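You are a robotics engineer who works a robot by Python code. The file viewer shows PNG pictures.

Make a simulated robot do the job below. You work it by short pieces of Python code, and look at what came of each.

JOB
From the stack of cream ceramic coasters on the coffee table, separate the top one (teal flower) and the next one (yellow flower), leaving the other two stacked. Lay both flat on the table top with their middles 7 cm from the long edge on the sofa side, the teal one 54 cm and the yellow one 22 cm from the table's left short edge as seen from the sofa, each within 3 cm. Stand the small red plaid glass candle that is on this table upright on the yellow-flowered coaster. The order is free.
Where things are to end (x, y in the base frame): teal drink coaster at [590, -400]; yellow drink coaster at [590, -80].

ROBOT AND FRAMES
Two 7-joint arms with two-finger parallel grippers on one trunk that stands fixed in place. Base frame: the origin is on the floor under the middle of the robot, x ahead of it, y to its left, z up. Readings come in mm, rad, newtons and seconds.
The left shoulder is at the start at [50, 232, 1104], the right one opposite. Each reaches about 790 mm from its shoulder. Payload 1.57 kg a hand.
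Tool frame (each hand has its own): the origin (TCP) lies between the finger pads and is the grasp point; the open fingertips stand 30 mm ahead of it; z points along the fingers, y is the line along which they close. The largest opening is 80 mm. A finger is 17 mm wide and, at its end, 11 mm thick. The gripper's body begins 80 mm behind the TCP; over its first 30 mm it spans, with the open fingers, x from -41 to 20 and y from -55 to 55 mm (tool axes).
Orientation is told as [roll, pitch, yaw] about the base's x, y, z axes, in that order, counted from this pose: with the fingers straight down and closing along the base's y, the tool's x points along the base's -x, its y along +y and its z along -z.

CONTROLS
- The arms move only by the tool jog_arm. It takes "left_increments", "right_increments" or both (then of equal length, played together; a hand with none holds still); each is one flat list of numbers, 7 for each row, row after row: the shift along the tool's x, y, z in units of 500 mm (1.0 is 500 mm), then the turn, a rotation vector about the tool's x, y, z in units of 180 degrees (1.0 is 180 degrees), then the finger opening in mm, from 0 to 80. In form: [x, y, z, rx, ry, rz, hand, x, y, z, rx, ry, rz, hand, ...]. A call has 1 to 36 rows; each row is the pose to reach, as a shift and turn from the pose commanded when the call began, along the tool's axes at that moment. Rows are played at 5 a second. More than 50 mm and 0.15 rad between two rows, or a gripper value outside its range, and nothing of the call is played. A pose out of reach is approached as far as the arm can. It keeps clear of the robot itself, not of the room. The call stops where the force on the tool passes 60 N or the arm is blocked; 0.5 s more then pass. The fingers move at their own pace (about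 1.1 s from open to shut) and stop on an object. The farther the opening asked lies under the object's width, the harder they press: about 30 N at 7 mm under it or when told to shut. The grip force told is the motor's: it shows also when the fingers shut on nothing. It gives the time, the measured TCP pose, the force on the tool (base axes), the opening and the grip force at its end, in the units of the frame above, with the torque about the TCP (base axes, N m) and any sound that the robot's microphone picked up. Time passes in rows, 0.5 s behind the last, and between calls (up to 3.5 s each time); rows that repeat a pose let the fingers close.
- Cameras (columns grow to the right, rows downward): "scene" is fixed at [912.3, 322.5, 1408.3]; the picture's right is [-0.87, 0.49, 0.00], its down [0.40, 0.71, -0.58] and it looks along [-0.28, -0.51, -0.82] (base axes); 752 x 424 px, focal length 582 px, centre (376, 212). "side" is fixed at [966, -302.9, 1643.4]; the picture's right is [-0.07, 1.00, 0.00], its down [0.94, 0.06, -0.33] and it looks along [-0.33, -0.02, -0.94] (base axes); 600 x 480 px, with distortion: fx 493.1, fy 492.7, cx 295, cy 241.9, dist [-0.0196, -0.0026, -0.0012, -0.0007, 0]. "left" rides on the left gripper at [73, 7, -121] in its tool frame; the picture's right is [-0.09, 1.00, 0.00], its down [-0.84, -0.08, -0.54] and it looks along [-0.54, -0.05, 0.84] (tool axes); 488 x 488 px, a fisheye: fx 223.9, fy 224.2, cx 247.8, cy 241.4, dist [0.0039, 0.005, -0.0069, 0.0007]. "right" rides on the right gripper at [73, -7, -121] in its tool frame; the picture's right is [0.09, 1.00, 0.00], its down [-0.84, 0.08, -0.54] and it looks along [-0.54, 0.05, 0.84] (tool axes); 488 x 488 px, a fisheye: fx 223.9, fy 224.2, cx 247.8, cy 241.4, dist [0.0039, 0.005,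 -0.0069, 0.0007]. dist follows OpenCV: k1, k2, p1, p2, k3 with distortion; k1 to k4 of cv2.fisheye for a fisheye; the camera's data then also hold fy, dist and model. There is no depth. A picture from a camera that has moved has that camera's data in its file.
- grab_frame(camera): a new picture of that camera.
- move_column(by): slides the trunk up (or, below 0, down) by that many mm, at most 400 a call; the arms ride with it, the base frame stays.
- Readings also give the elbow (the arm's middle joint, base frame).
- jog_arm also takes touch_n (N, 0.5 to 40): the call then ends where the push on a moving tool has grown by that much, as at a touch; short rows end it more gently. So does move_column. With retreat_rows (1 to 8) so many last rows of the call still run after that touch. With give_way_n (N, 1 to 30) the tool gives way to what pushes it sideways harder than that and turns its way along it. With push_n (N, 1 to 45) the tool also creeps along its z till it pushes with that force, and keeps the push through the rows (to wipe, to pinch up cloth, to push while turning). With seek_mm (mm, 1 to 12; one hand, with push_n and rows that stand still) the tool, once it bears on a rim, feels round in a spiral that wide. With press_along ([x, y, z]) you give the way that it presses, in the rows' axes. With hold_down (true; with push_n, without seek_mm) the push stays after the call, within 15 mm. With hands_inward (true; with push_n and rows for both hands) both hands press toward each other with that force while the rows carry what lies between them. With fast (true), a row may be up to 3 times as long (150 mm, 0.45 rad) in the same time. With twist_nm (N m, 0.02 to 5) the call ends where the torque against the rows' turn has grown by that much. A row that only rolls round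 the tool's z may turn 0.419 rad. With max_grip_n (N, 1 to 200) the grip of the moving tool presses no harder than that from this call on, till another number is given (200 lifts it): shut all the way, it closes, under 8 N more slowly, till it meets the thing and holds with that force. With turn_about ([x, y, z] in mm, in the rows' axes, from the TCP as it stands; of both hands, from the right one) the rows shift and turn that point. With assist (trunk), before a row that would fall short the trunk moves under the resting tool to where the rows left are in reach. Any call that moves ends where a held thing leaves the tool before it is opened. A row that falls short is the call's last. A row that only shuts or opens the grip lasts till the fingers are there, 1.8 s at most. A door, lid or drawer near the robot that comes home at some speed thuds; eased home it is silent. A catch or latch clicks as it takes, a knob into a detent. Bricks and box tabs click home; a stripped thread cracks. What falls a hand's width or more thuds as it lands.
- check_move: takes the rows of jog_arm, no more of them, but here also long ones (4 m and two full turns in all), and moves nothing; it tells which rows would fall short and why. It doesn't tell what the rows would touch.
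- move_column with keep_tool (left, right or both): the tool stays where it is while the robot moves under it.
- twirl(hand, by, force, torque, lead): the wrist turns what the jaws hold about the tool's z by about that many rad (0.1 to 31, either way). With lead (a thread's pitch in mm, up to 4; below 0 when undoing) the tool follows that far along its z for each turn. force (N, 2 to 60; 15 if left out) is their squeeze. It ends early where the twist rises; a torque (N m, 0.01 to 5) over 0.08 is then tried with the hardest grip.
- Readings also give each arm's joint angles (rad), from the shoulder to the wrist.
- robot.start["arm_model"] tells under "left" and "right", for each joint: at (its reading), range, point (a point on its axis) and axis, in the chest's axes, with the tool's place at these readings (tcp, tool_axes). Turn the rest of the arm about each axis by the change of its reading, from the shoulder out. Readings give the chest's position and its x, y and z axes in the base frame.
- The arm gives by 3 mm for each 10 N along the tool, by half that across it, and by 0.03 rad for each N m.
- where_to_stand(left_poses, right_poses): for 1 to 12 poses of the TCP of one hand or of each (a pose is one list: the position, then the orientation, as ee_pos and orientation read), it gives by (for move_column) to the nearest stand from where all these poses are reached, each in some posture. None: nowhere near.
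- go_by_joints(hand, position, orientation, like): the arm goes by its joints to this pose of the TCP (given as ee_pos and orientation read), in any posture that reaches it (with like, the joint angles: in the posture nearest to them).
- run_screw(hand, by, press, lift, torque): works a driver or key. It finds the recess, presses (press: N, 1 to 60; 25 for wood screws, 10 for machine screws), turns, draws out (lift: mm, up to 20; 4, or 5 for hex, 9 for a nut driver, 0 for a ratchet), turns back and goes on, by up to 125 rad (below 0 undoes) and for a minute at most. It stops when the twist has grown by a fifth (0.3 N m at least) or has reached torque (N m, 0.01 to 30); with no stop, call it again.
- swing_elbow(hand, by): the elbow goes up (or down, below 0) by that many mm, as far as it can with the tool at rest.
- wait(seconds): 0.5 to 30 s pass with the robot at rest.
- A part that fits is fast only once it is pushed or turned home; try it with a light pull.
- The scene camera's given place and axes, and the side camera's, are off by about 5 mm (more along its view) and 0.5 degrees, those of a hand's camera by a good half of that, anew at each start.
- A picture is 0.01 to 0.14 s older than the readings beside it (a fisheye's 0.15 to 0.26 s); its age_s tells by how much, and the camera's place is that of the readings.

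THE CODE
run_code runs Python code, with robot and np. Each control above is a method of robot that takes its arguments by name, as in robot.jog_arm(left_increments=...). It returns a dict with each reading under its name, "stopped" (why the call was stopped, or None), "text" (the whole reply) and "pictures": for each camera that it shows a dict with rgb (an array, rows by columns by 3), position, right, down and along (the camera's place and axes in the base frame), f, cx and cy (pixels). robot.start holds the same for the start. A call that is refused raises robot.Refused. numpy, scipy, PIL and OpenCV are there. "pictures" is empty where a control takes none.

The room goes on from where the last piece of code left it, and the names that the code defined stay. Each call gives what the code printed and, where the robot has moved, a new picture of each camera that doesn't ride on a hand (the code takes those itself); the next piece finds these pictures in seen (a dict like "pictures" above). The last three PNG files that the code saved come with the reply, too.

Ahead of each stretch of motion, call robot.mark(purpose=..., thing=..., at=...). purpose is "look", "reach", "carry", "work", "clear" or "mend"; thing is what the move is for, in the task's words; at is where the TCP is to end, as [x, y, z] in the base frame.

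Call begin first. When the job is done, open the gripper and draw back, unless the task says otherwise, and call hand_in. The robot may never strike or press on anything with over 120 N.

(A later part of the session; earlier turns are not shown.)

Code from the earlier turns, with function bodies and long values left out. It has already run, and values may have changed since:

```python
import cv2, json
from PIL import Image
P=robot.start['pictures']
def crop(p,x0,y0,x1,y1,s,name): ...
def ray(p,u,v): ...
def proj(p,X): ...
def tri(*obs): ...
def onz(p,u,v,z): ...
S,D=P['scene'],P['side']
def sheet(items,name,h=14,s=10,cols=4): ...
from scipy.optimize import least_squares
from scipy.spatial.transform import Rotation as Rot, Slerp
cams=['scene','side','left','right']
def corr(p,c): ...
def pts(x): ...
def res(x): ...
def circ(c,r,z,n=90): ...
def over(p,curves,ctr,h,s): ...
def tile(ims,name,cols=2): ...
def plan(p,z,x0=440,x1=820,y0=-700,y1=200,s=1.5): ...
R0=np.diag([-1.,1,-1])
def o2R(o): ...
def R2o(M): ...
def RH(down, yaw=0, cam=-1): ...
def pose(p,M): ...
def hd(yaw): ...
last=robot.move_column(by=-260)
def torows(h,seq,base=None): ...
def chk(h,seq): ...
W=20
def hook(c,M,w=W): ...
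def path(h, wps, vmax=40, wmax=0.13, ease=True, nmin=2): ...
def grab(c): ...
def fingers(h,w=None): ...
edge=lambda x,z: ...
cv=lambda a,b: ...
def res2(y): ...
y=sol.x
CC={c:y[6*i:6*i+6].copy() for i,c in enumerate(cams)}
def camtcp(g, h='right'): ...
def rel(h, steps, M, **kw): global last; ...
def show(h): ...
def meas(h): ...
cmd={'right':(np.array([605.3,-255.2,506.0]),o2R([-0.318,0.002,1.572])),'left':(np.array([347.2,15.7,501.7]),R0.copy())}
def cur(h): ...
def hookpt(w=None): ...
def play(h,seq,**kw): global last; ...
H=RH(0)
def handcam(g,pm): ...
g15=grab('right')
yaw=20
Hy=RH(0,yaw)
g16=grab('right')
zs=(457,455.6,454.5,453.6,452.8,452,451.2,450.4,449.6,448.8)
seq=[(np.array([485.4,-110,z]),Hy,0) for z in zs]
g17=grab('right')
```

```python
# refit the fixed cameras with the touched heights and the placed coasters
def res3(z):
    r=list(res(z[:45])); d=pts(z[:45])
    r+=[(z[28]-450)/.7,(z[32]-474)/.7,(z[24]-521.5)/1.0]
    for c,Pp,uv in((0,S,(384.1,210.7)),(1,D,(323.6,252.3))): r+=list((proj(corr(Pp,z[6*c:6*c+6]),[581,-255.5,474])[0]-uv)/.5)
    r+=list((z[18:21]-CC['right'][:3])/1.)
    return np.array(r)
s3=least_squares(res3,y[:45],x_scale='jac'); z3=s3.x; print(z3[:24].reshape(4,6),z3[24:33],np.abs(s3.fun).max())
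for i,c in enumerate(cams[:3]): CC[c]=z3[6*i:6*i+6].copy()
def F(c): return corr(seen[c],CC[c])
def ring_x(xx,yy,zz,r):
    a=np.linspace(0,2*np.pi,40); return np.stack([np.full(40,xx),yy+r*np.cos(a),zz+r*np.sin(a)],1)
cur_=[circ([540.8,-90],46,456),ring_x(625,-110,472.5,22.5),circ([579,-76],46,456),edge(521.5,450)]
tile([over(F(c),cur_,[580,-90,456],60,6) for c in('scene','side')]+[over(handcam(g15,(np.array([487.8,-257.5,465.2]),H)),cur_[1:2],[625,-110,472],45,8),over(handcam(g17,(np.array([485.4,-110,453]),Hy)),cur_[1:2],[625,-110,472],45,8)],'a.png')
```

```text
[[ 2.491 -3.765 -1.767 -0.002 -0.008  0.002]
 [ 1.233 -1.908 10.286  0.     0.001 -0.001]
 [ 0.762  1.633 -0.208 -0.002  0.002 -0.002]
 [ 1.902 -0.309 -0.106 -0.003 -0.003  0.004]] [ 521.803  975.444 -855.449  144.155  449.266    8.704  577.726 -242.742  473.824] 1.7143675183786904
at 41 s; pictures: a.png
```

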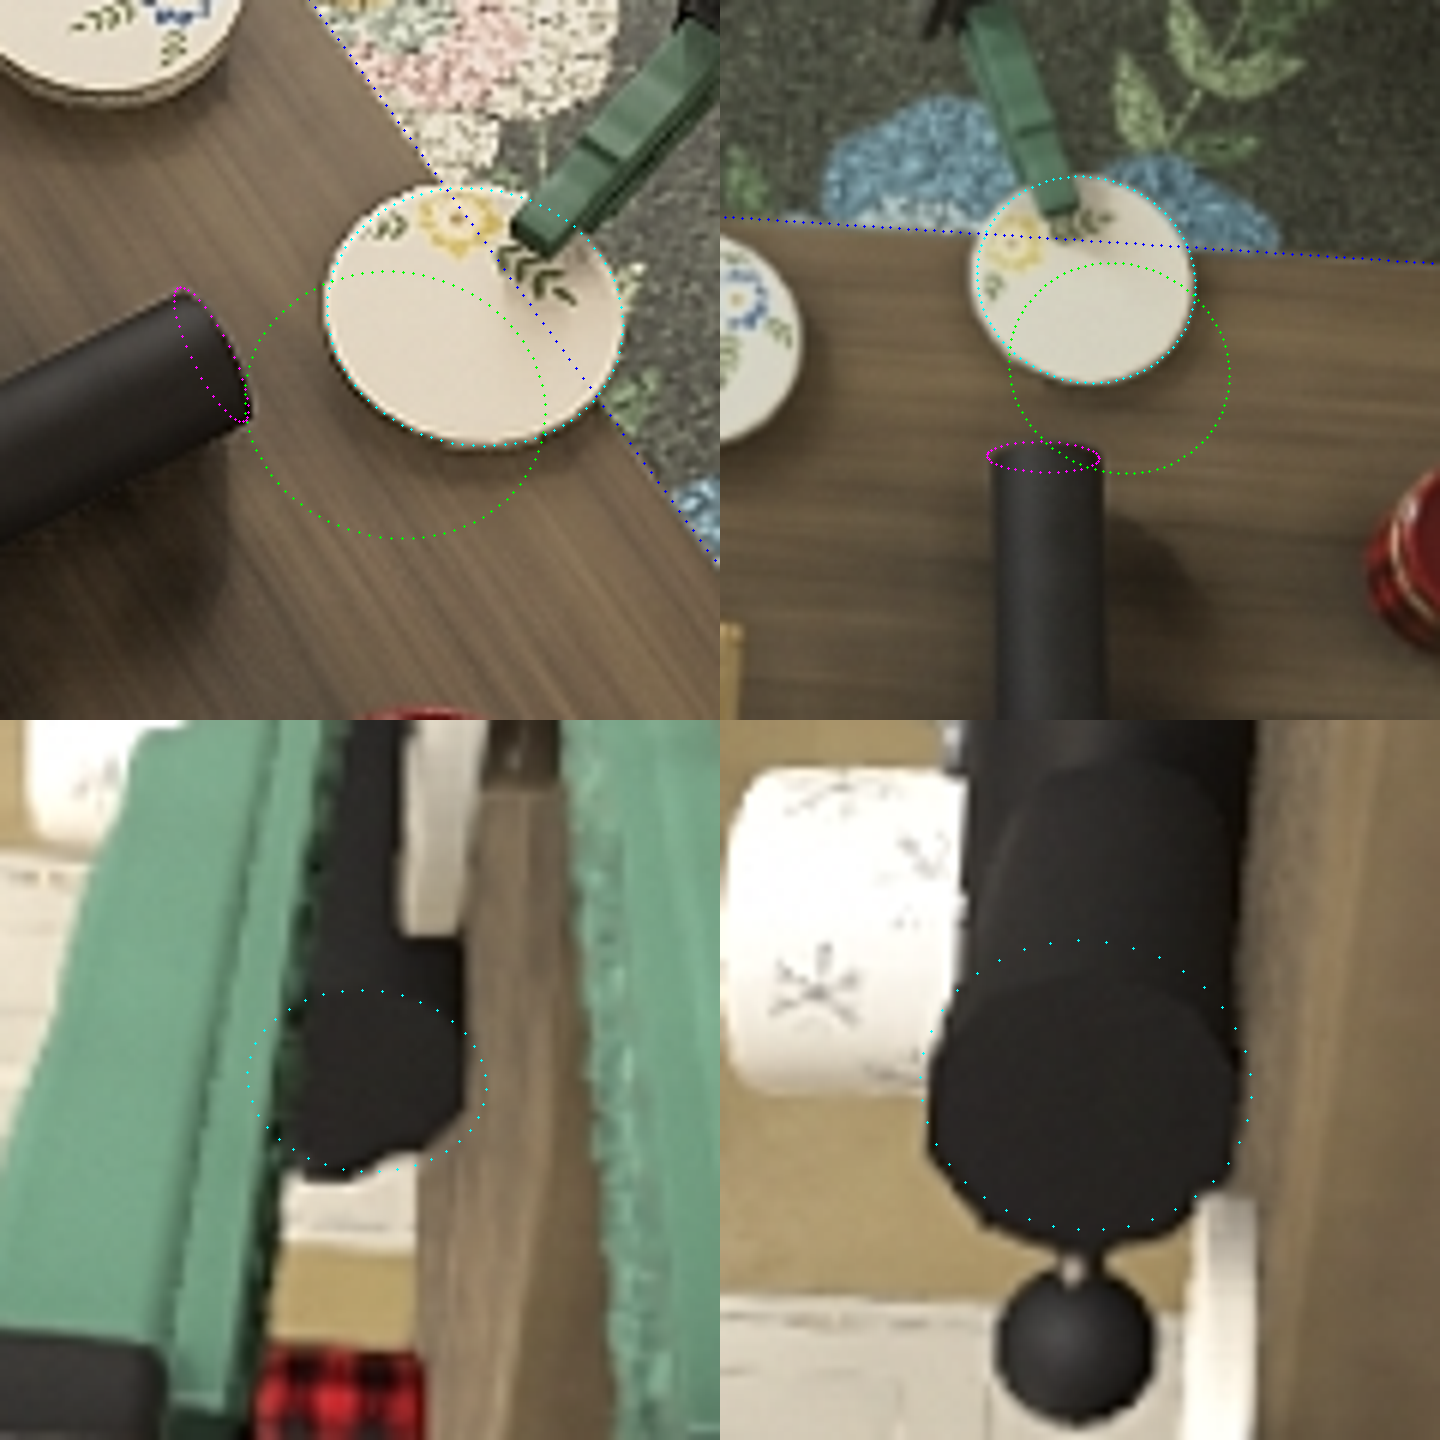

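```python
p0=np.array([485.4,-110,452.5]); cmd['right']=(p0,Hy); e=hd(20)
c0=np.array([540.8,-90.7,0])
def hk(d,z,dn): 
    M=RH(dn,20); return (hook(c0+d*e+[0,0,z],M),M,W)
seq=[(p0,Hy,W),(p0-7*e,Hy,W),(p0-18*e,Hy,W),(p0-26*e+[0,0,1.2],Hy,W),hk(-57,440,3),hk(-57,448.5,7),hk(-54,453,10)]
push=[hk(d,453,10) for d in(-50,-45,-40,-35,-30,-25,-20,-15,-11,-8.5,-7.5)]
print(chk('right',seq+push))
robot.mark(purpose='clear',thing='yellow drink coaster',at=list(map(float,seq[-1][0])))
play('right',seq); print(hookpt())
g18=grab('right')
over(handcam(g18,cmd['right']),[circ(c0,46,456.5),circ(c0,46,450.5),edge(521,450.5)],[505,-105,455],80,6).save('a.png')
```

```text
every row is in reach
7 rows time: 42.9 | right_ee_pos: [466.0, -117.0, 479.0] | right_orientation: [-1.4, -0.001, 1.918] | right_contact_force: [-0.4, 0.4, -0.1] | right_ft_torque: [-0.03, -0.02, -0.02] | right_gripper_width: 20.1 | right_grasp_force: 0.1 | right_joint angles: [0.436, 0.658, -1.438, 1.553, -1.265, -0.796, 0.579] | right_elbow: [154.9, -395.5, 670.6] | right joints allow a turn about the tool's z of: [2.443, -4.014] | chest position: [-0.7, 0.4, 893.8]
cmd [ 465.721 -118.027  478.89 ] [-1.396  0.     1.92 ]
[ 490.426 -108.134  453.157]
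at 43 s; pictures: scene, side, a.png
```

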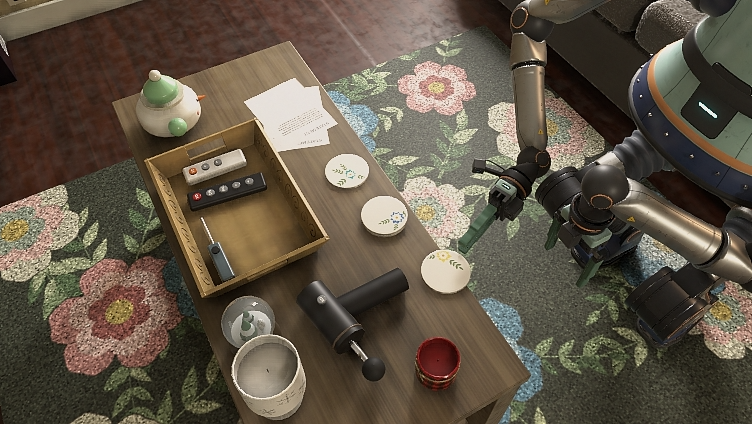

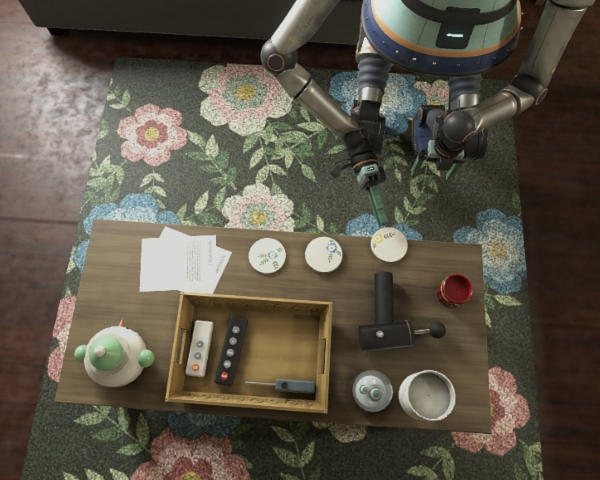

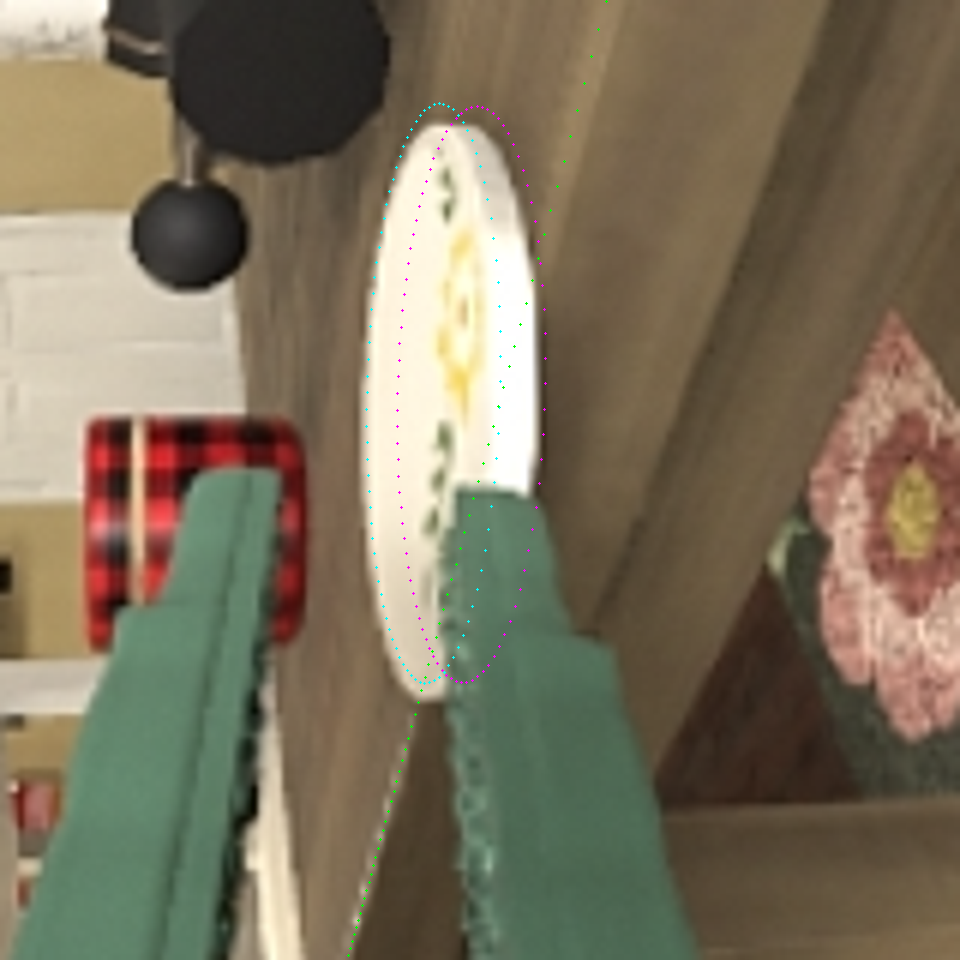

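```python
h18=handcam(g18,cmd['right'])
c0=np.array([540.3,-89.5,0])
push=[hk(d,453,10) for d in(-50,-45,-40,-35,-30,-25,-20,-15,-11,-8.3,-7)]
robot.mark(purpose='work',thing='yellow drink coaster',at=list(map(float,push[-1][0])))
play('right',push,touch_n=8); print(hookpt())
g19=grab('right'); h19=handcam(g19,cmd['right'])
Q={c:corr(P[c],CC[c]) for c in cams}
print('candle rim',tri((Q['scene'],390+48.7-.5,315+42.5-.5),(Q['side'],457.4,288.0),(Q['left'],279.5,303)))
cd=[656,60]
cur_=[circ(cd,36,514),circ(cd,36,450)]
tile([over(p,cur_,cd+[480],36,8) for p in(Q['scene'],Q['side'],Q['left'],h19)],'a.png')
over(h19,[circ([578,-76],46,456.5),edge(521,450.5)],[545,-90,455],90,6).save('b.png')
```

```text
11 rows time: 45.5 | right_ee_pos: [510.3, -100.8, 479.4] | right_orientation: [-1.402, -0.001, 1.918] | right_contact_force: [-0.7, 0.1, 0.5] | right_ft_torque: [-0.01, 0.02, 0.0] | right_gripper_width: 20.1 | right_grasp_force: 0.1 | right_joint angles: [0.504, 0.555, -1.407, 1.414, -1.239, -0.717, 0.592] | right_elbow: [177.0, -373.5, 669.4] | right joints allow a turn about the tool's z of: [2.443, -4.014] | chest position: [-0.7, 0.4, 893.8]
cmd [ 509.386 -100.752  478.89 ] [-1.396  0.     1.92 ]
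[534.775 -91.916 453.609]
candle rim (array([656.8,  60.1, 504.9]), [0.7, 1.8, 1.3])
at 46 s; pictures: scene, side, a.png, b.png
```

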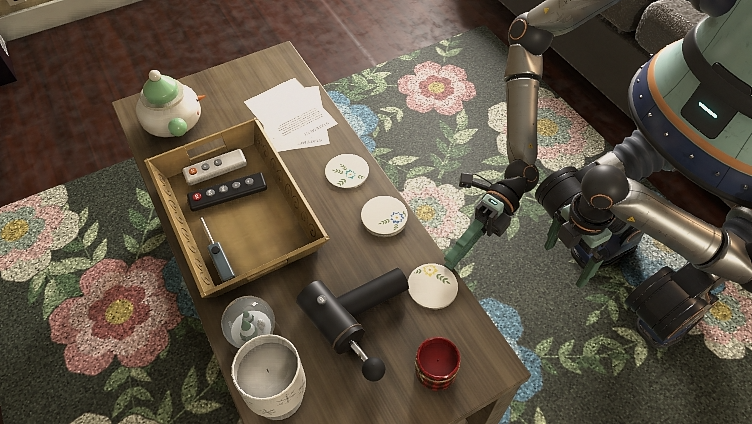

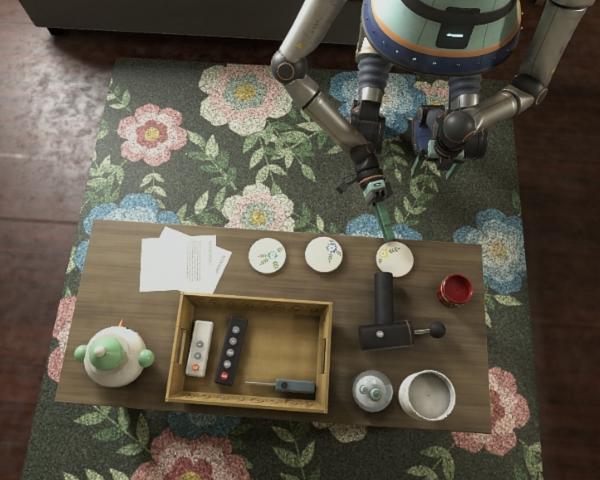

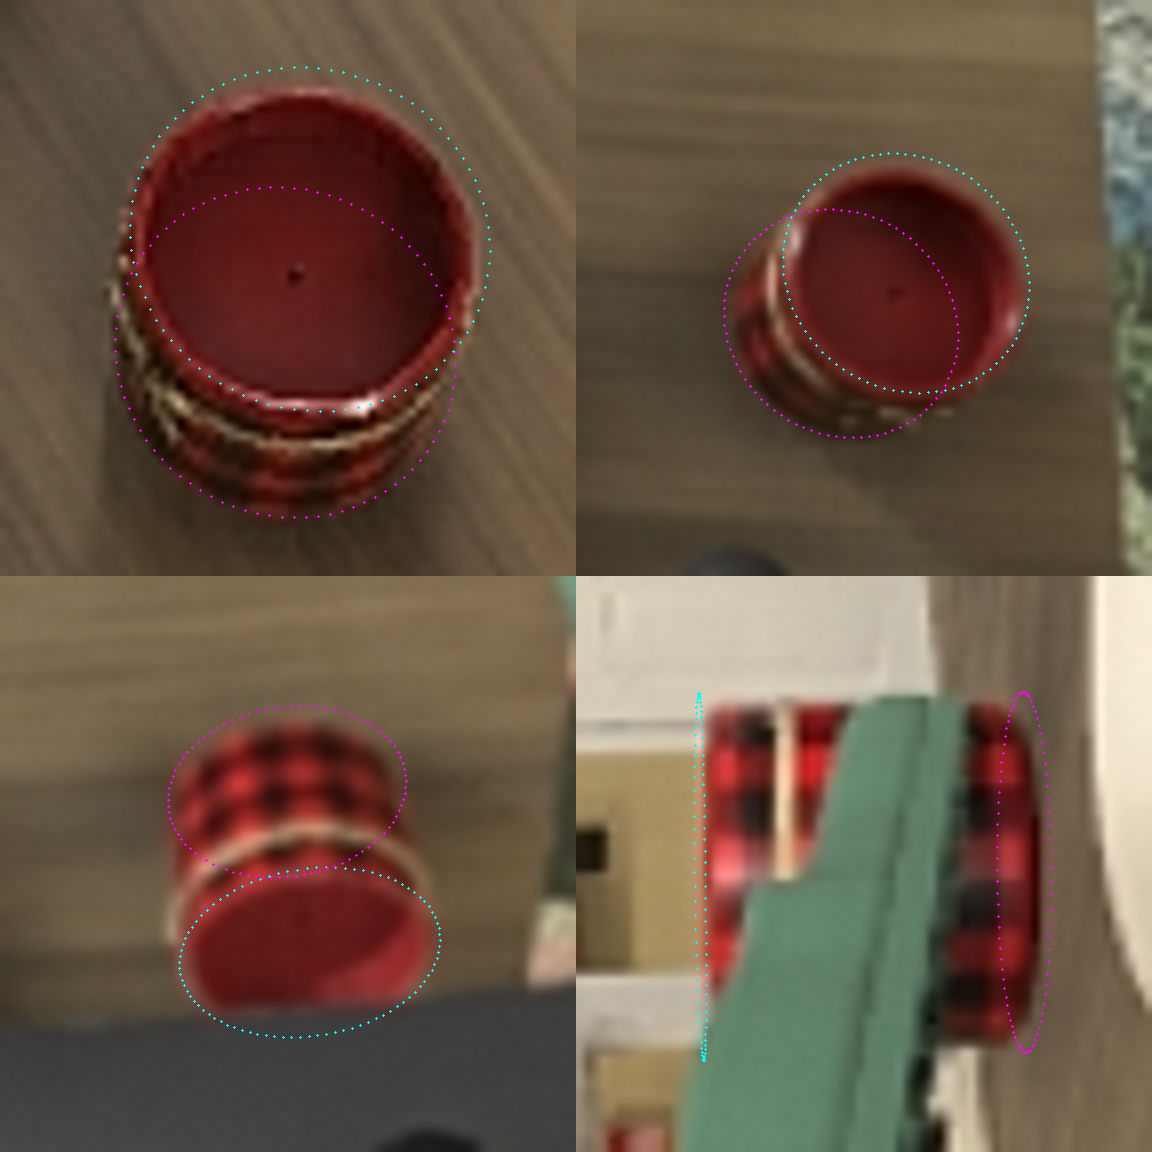

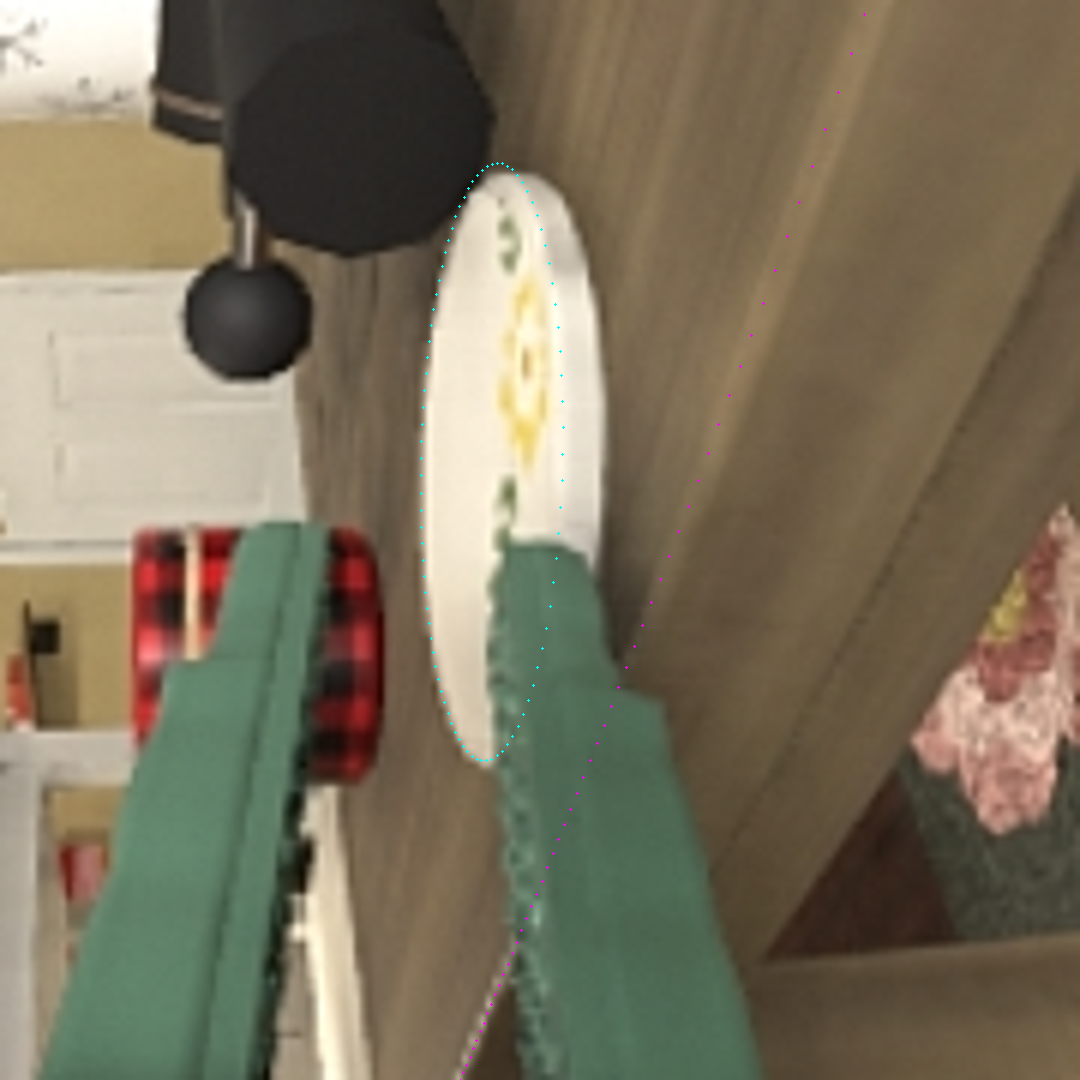

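```python
def RL(pit,yaw): return Rot.from_euler('yz',[-pit,yaw],degrees=True).as_matrix()@R0
MG=RL(45,-18); MS=RL(45,-30)
cg=np.array([658.5,61,485]); pre=cg-72*MG[:,2]
print(meas('left'))
cmd['left']=(np.array([347.0,15.9,502.0]),R0.copy())
Mm=Slerp([0,1],Rot.from_matrix([R0,MG]))(0.7).as_matrix()
sl=path('left',[([505,72,556],Mm,80),(pre,MG,80)],vmax=34)
print(len(sl),chk('left',sl+[(cg,MG,80),(cg+[0,0,35],MG,60),([578,-76,520],MS,60),([578,-76,491],MS,60),(np.array([578,-76,491])-110*MS[:,2],MS,80)]))
pr,Mr=cmd['right']
for vm in np.arange(40,10,-.5):
    sr=path('right',[(pr-30*e+[0,0,12],RH(12,19),W),([435,-255,540],RH(22,4),W)],vmax=vm)
    if len(sr)>=len(sl): break
print(len(sr),robot.check_move(left_increments=torows('left',sl),right_increments=torows('right',sr))['text'])
```

```text
(array([347.2,  15.8, 501. ]), array([[-1.   ,  0.001,  0.001],
       [ 0.001,  1.   , -0.001],
       [-0.001, -0.001, -1.   ]]))
9 every row is in reach
9 every row is in reach
at 46 s; pictures: scene, side
```

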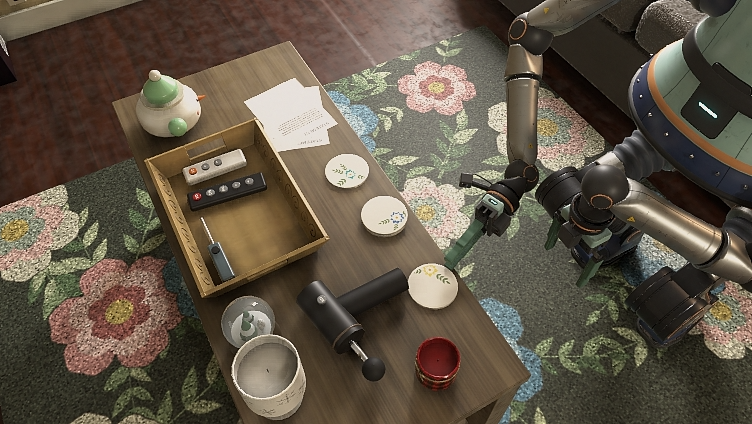

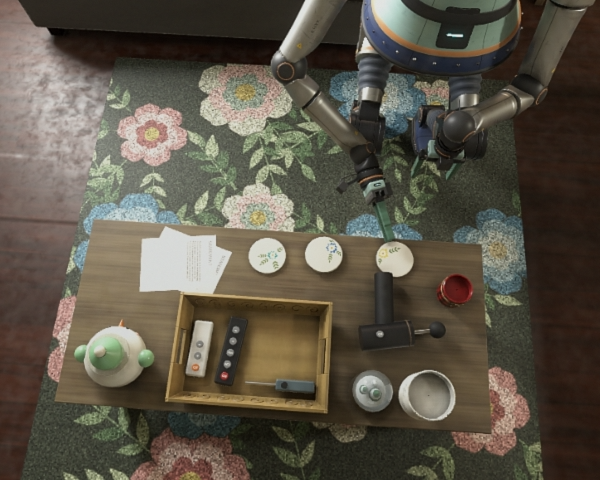

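```python
robot.mark(purpose='reach',thing='small red plaid glass candle',at=list(map(float,cg)))
last=robot.jog_arm(left_increments=torows('left',sl),right_increments=torows('right',sr)); print(last['text'])
assert last['stopped'] is None
cmd['left']=(sl[-1][0],sl[-1][1]); cmd['right']=(sr[-1][0],sr[-1][1])
g20=grab('left')
over(g20,[circ(cg,34.5,512),circ(cg,34.5,455),fingers('left')],pre+30*MG[:,2],100,6).save('a.png')
```

```text
time: 47.8
left_ee_pos: [609.8, 76.4, 535.3]
left_orientation: [0.001, -0.783, -0.312]
left_contact_force: [-0.5, 0.8, 0.4]
left_ft_torque: [-0.01, -0.05, 0.01]
left_gripper_width: 80.0
left_grasp_force: 0.1
left_joint angles: [0.614, 0.202, -0.71, 1.328, 0.271, -0.956, 0.368]
left_elbow: [230.7, 278.8, 662.8]
right_ee_pos: [436.6, -254.0, 540.0]
right_orientation: [-1.188, 0.001, 1.642]
right_contact_force: [-0.5, -0.2, -0.1]
right_ft_torque: [-0.02, -0.01, -0.01]
right_gripper_width: 20.1
right_grasp_force: 0.0
right_joint angles: [0.412, 1.093, -1.339, 2.04, -0.717, -0.932, 0.288]
right_elbow: [113.4, -487.1, 754.4]
left joints allow a turn about the tool's z of: [5.061, -1.047]
right joints allow a turn about the tool's z of: [5.061, -3.665]
trunk travel left (down, up): [-62.0, 381.0]
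chest position: [-0.7, 0.4, 894.0]
chest axes: [[1.0, 0.0, 0.0], [0.0, 1.0, 0.0], [0.0, 0.0, 1.0]]
at 48 s; pictures: scene, side, a.png
```

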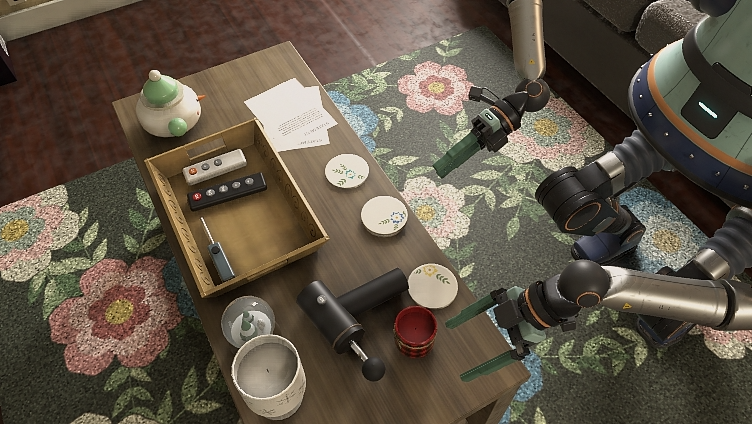

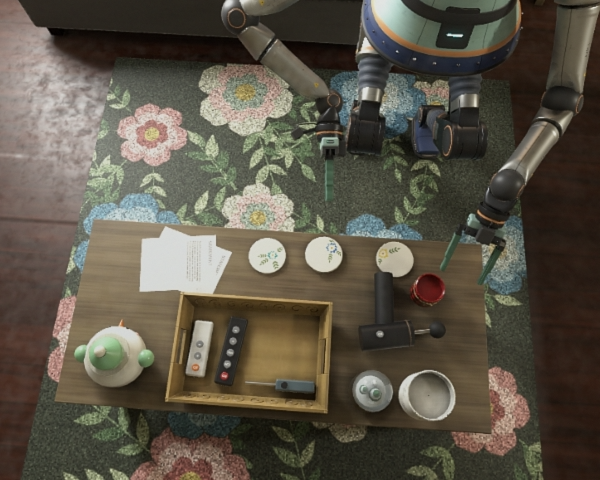

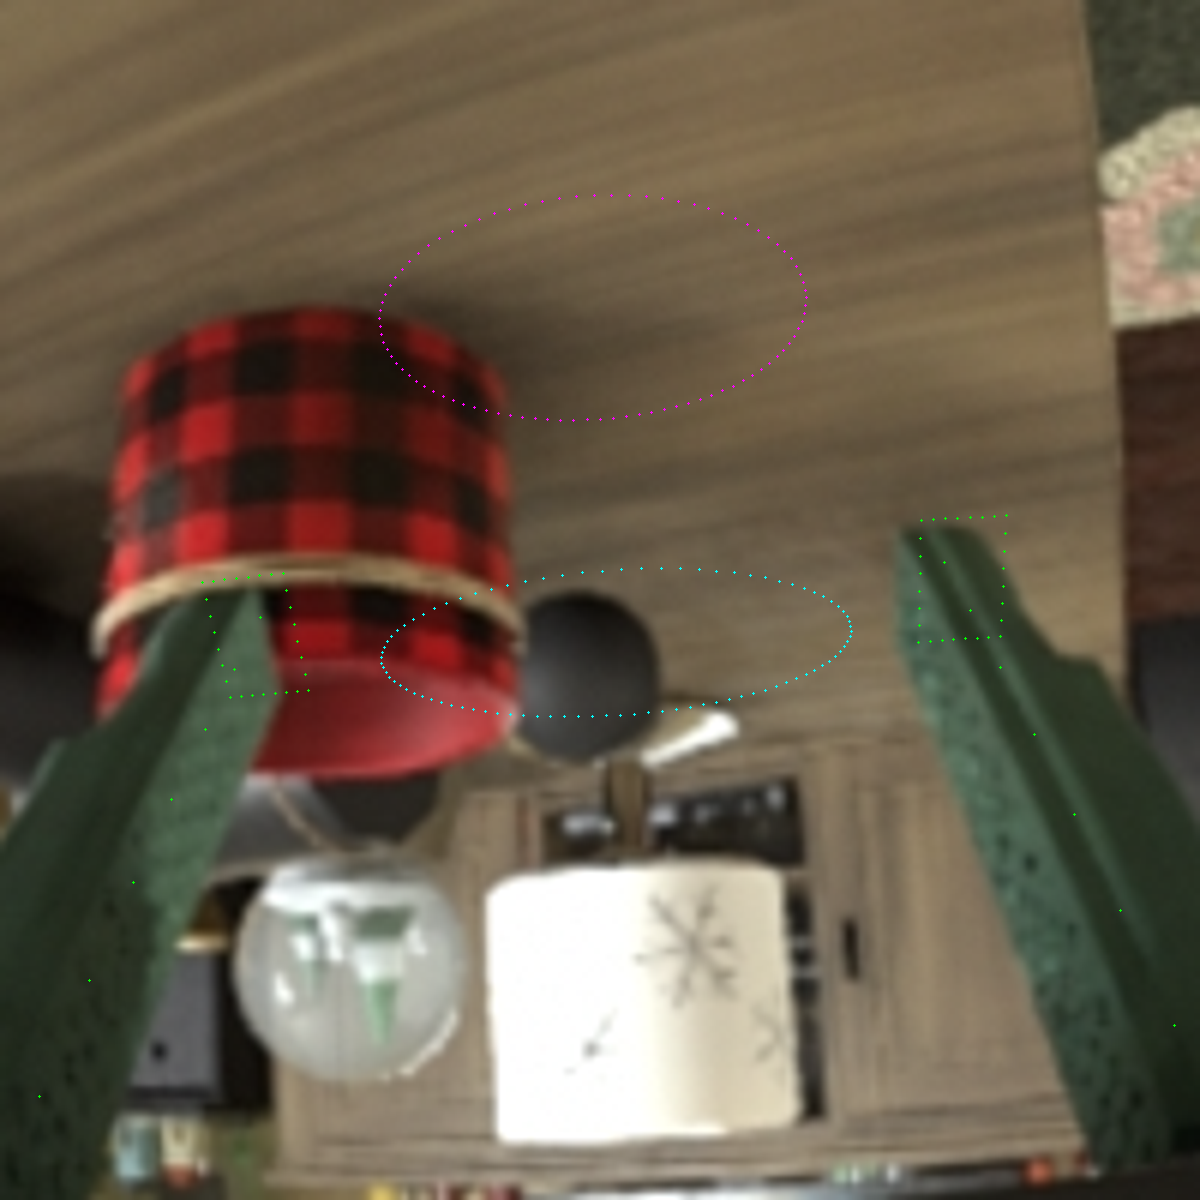

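```python
sA={c:grab(c) for c in('scene','side')}
def redmask(p):
    a=np.asarray(p['rgb']).astype(float); return (a[...,0]>1.9*a[...,1])&(a[...,0]>1.9*a[...,2])&(a[...,0]>35)
def redc(p,c):
    u,v=proj(p,[c[0],c[1],490])[0]; m=redmask(p); yy,xx=np.nonzero(m); k=np.hypot(xx-u,yy-v)<35
    hull=cv2.convexHull(np.stack([xx[k],yy[k]],1).astype(np.float32)); M=cv2.moments(hull); return onz(p,M['m10']/M['m00'],M['m01']/M['m00'],484)
for c in('scene','side'): print(c,redc(Q[c],[658,61]),redc(sA[c],[660,-2]),redc(F(c),[660,-2]))
cd=[661,-2]
cur_=[circ(cd,34.5,511),circ(cd,34.5,455),circ([578,-75.5],46.5,456)]
tile([over(sA[c],cur_,[640,-25,480],60,5) for c in('scene','side')]+[over(g20,cur_,cd+[480],60,5),over(handcam(grab('right'),cmd['right']),cur_,[640,-25,480],60,5)],'a.png')
tile([Image.fromarray(np.clip(np.abs(np.asarray(sA[c]['rgb']).astype(int)-np.asarray(P[c]['rgb']).astype(int))*3,0,255).astype(np.uint8)) for c in('scene','side')],'b.png')
```

```text
scene [657.841  61.35  484.   ] [660.03   -5.527 484.   ] [660.052  -5.397 484.   ]
side [656.791  61.941 484.   ] [659.56   -3.946 484.   ] [659.58   -3.869 484.   ]
at 48 s; pictures: a.png, b.png
```

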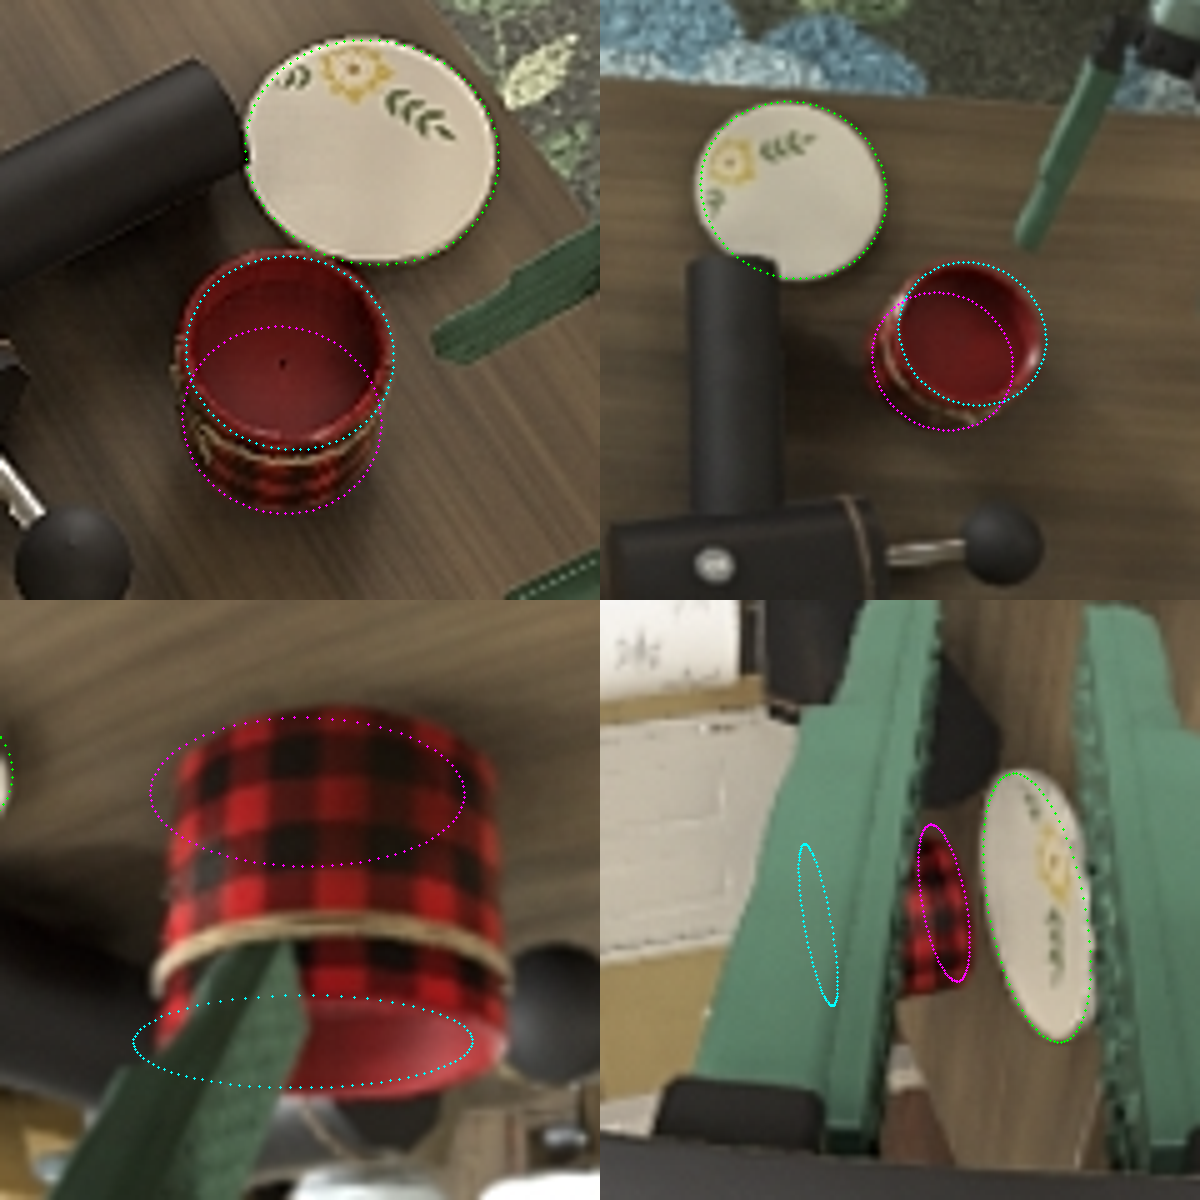

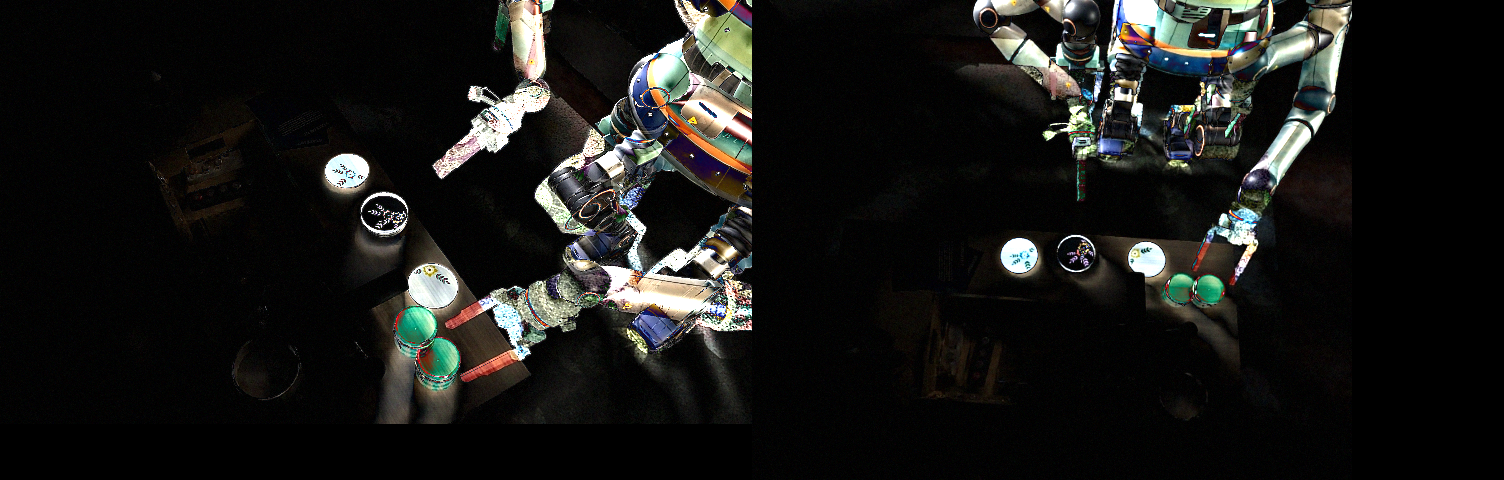

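```python
MG=RL(45,-22); cg=np.array([661,-4.5,485]); pre=cg-82*MG[:,2]
p,_=cmd['left']
sl=path('left',[([606,52,547],RL(45,-20),80),(pre,MG,80)],vmax=14)
print(len(sl),chk('left',sl+[(cg,MG,80),(cg+[0,0,30],MG,60),([578,-76,515],MS,60),([578,-76,491],MS,60),(np.array([578,-76,491])-110*MS[:,2],MS,80)]))
robot.mark(purpose='reach',thing='small red plaid glass candle',at=list(map(float,cg)))
play('left',sl)
g21=grab('left'); sA={c:grab(c) for c in('scene','side')}
for c in('scene','side'): print(c,redc(sA[c],[660,-2]))
over(g21,[circ(cg,34.5,512),circ(cg,34.5,455),fingers('left')],pre+30*MG[:,2],100,6).save('a.png')
```

```text
6 every row is in reach
6 rows time: 49.3 | left_ee_pos: [607.2, 17.0, 543.1] | left_orientation: [0.001, -0.785, -0.384] | left_contact_force: [-0.5, 0.1, -0.6] | left_ft_torque: [0.03, -0.02, -0.01] | left_gripper_width: 80.0 | left_grasp_force: 0.0 | left_joint angles: [0.661, 0.086, -0.756, 1.255, 0.239, -0.96, 0.361] | left_elbow: [241.2, 243.3, 672.9] | left joints allow a turn about the tool's z of: [4.887, -0.698] | chest position: [-0.7, 0.4, 894.0]
cmd [607.239  17.221 542.983] [ 0.    -0.785 -0.384]
scene [660.373  -7.914 484.   ]
side [659.715  -6.619 484.   ]
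at 49 s; pictures: scene, side, a.png
```

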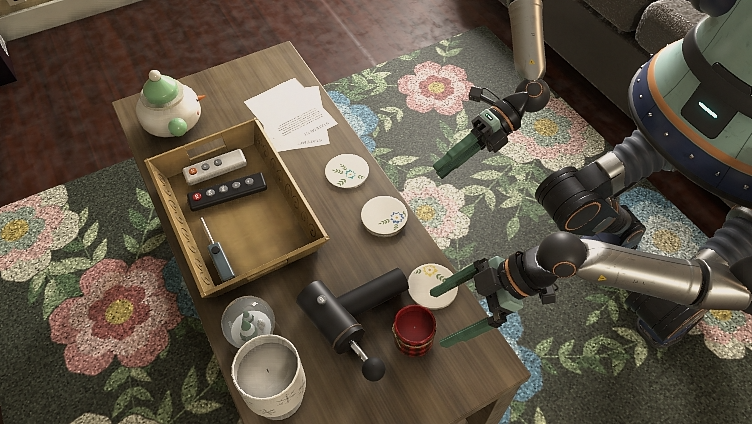

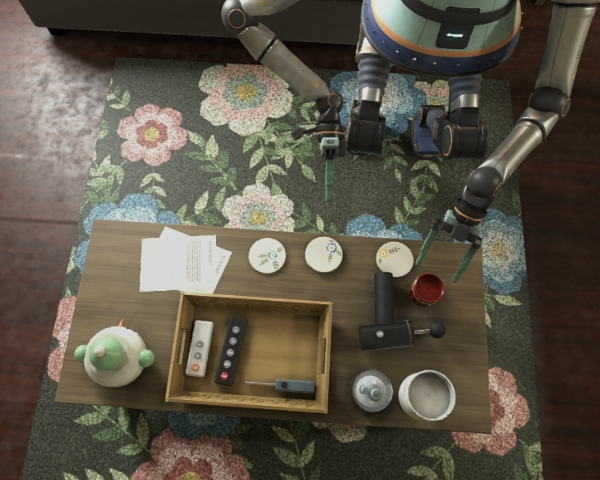

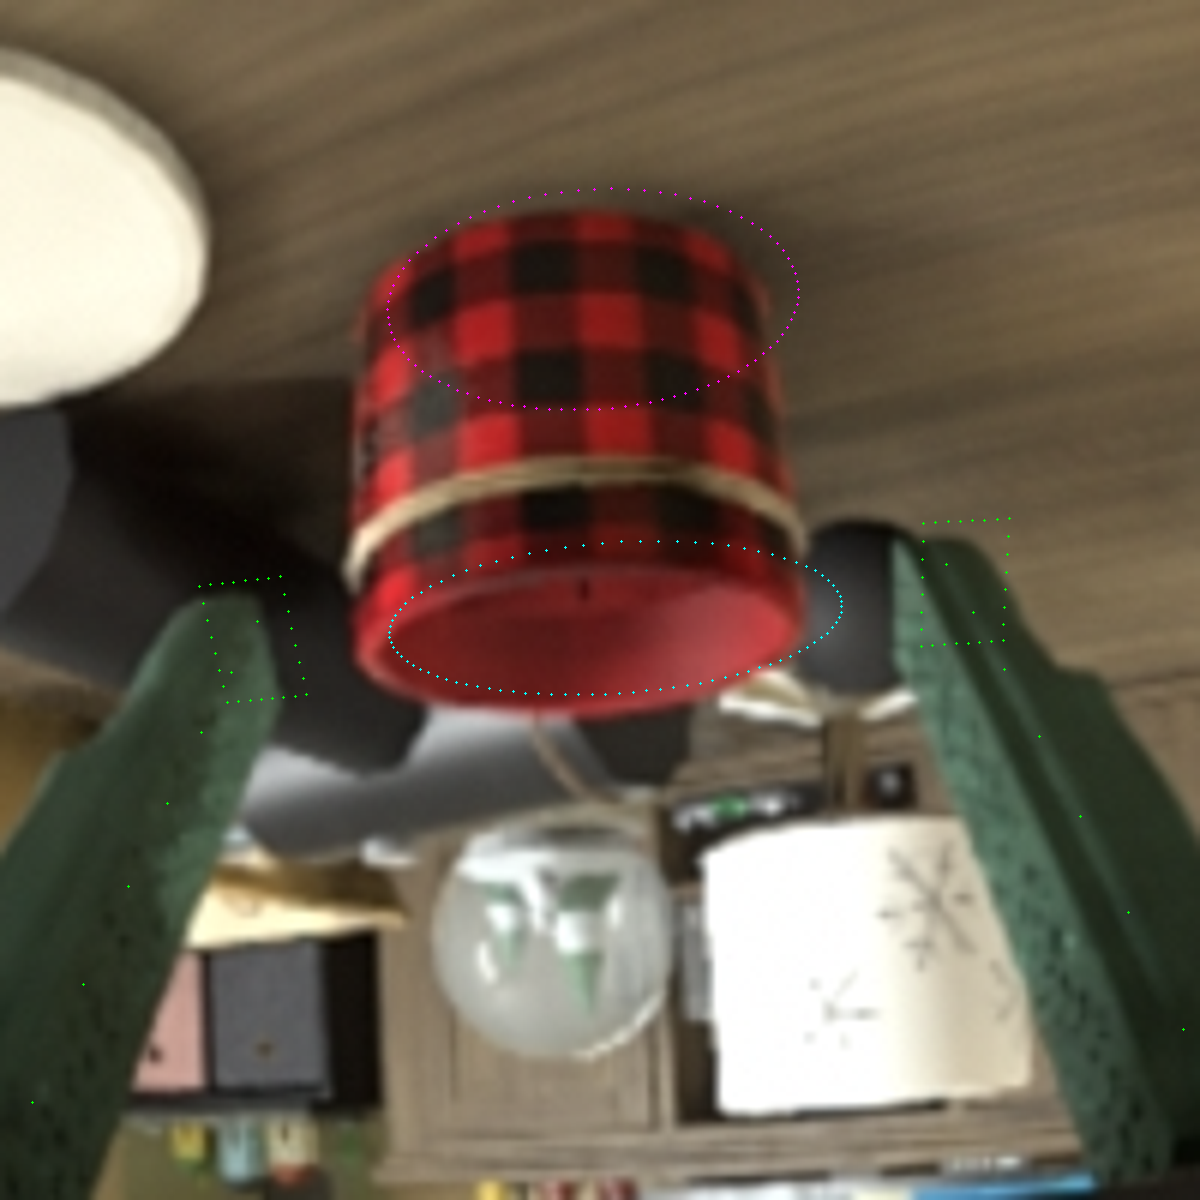

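```python
cg=np.array([661.5,-6.8,485])
sl=path('left',[(cg-58*MG[:,2],MG,80),(cg,MG,80)],vmax=13)
robot.mark(purpose='reach',thing='small red plaid glass candle',at=list(map(float,cg)))
play('left',sl)
g22=grab('left'); sA={c:grab(c) for c in('scene','side')}
over(g22,[circ(cg,34.5,512),circ(cg,34.5,455),fingers('left')],cg,110,5).save('a.png')
tile([over(sA[c],[circ(cg,34.5,511)],cg,50,6) for c in('scene','side')],'b.png')
```

```text
7 rows time: 51.0 | left_ee_pos: [660.9, -6.8, 484.7] | left_orientation: [0.0, -0.785, -0.384] | left_contact_force: [-0.6, 0.3, -1.1] | left_ft_torque: [-0.02, -0.01, -0.02] | left_gripper_width: 80.0 | left_grasp_force: 0.0 | left_joint angles: [0.874, -0.159, -0.752, 0.511, 0.319, -0.55, 0.225] | left_elbow: [280.1, 171.0, 719.5] | left joints allow a turn about the tool's z of: [3.84, -2.618] | chest position: [-0.7, 0.4, 894.0]
cmd [661.5  -6.8 485. ] [-0.    -0.785 -0.384]
at 51 s; pictures: scene, side, a.png, b.png
```

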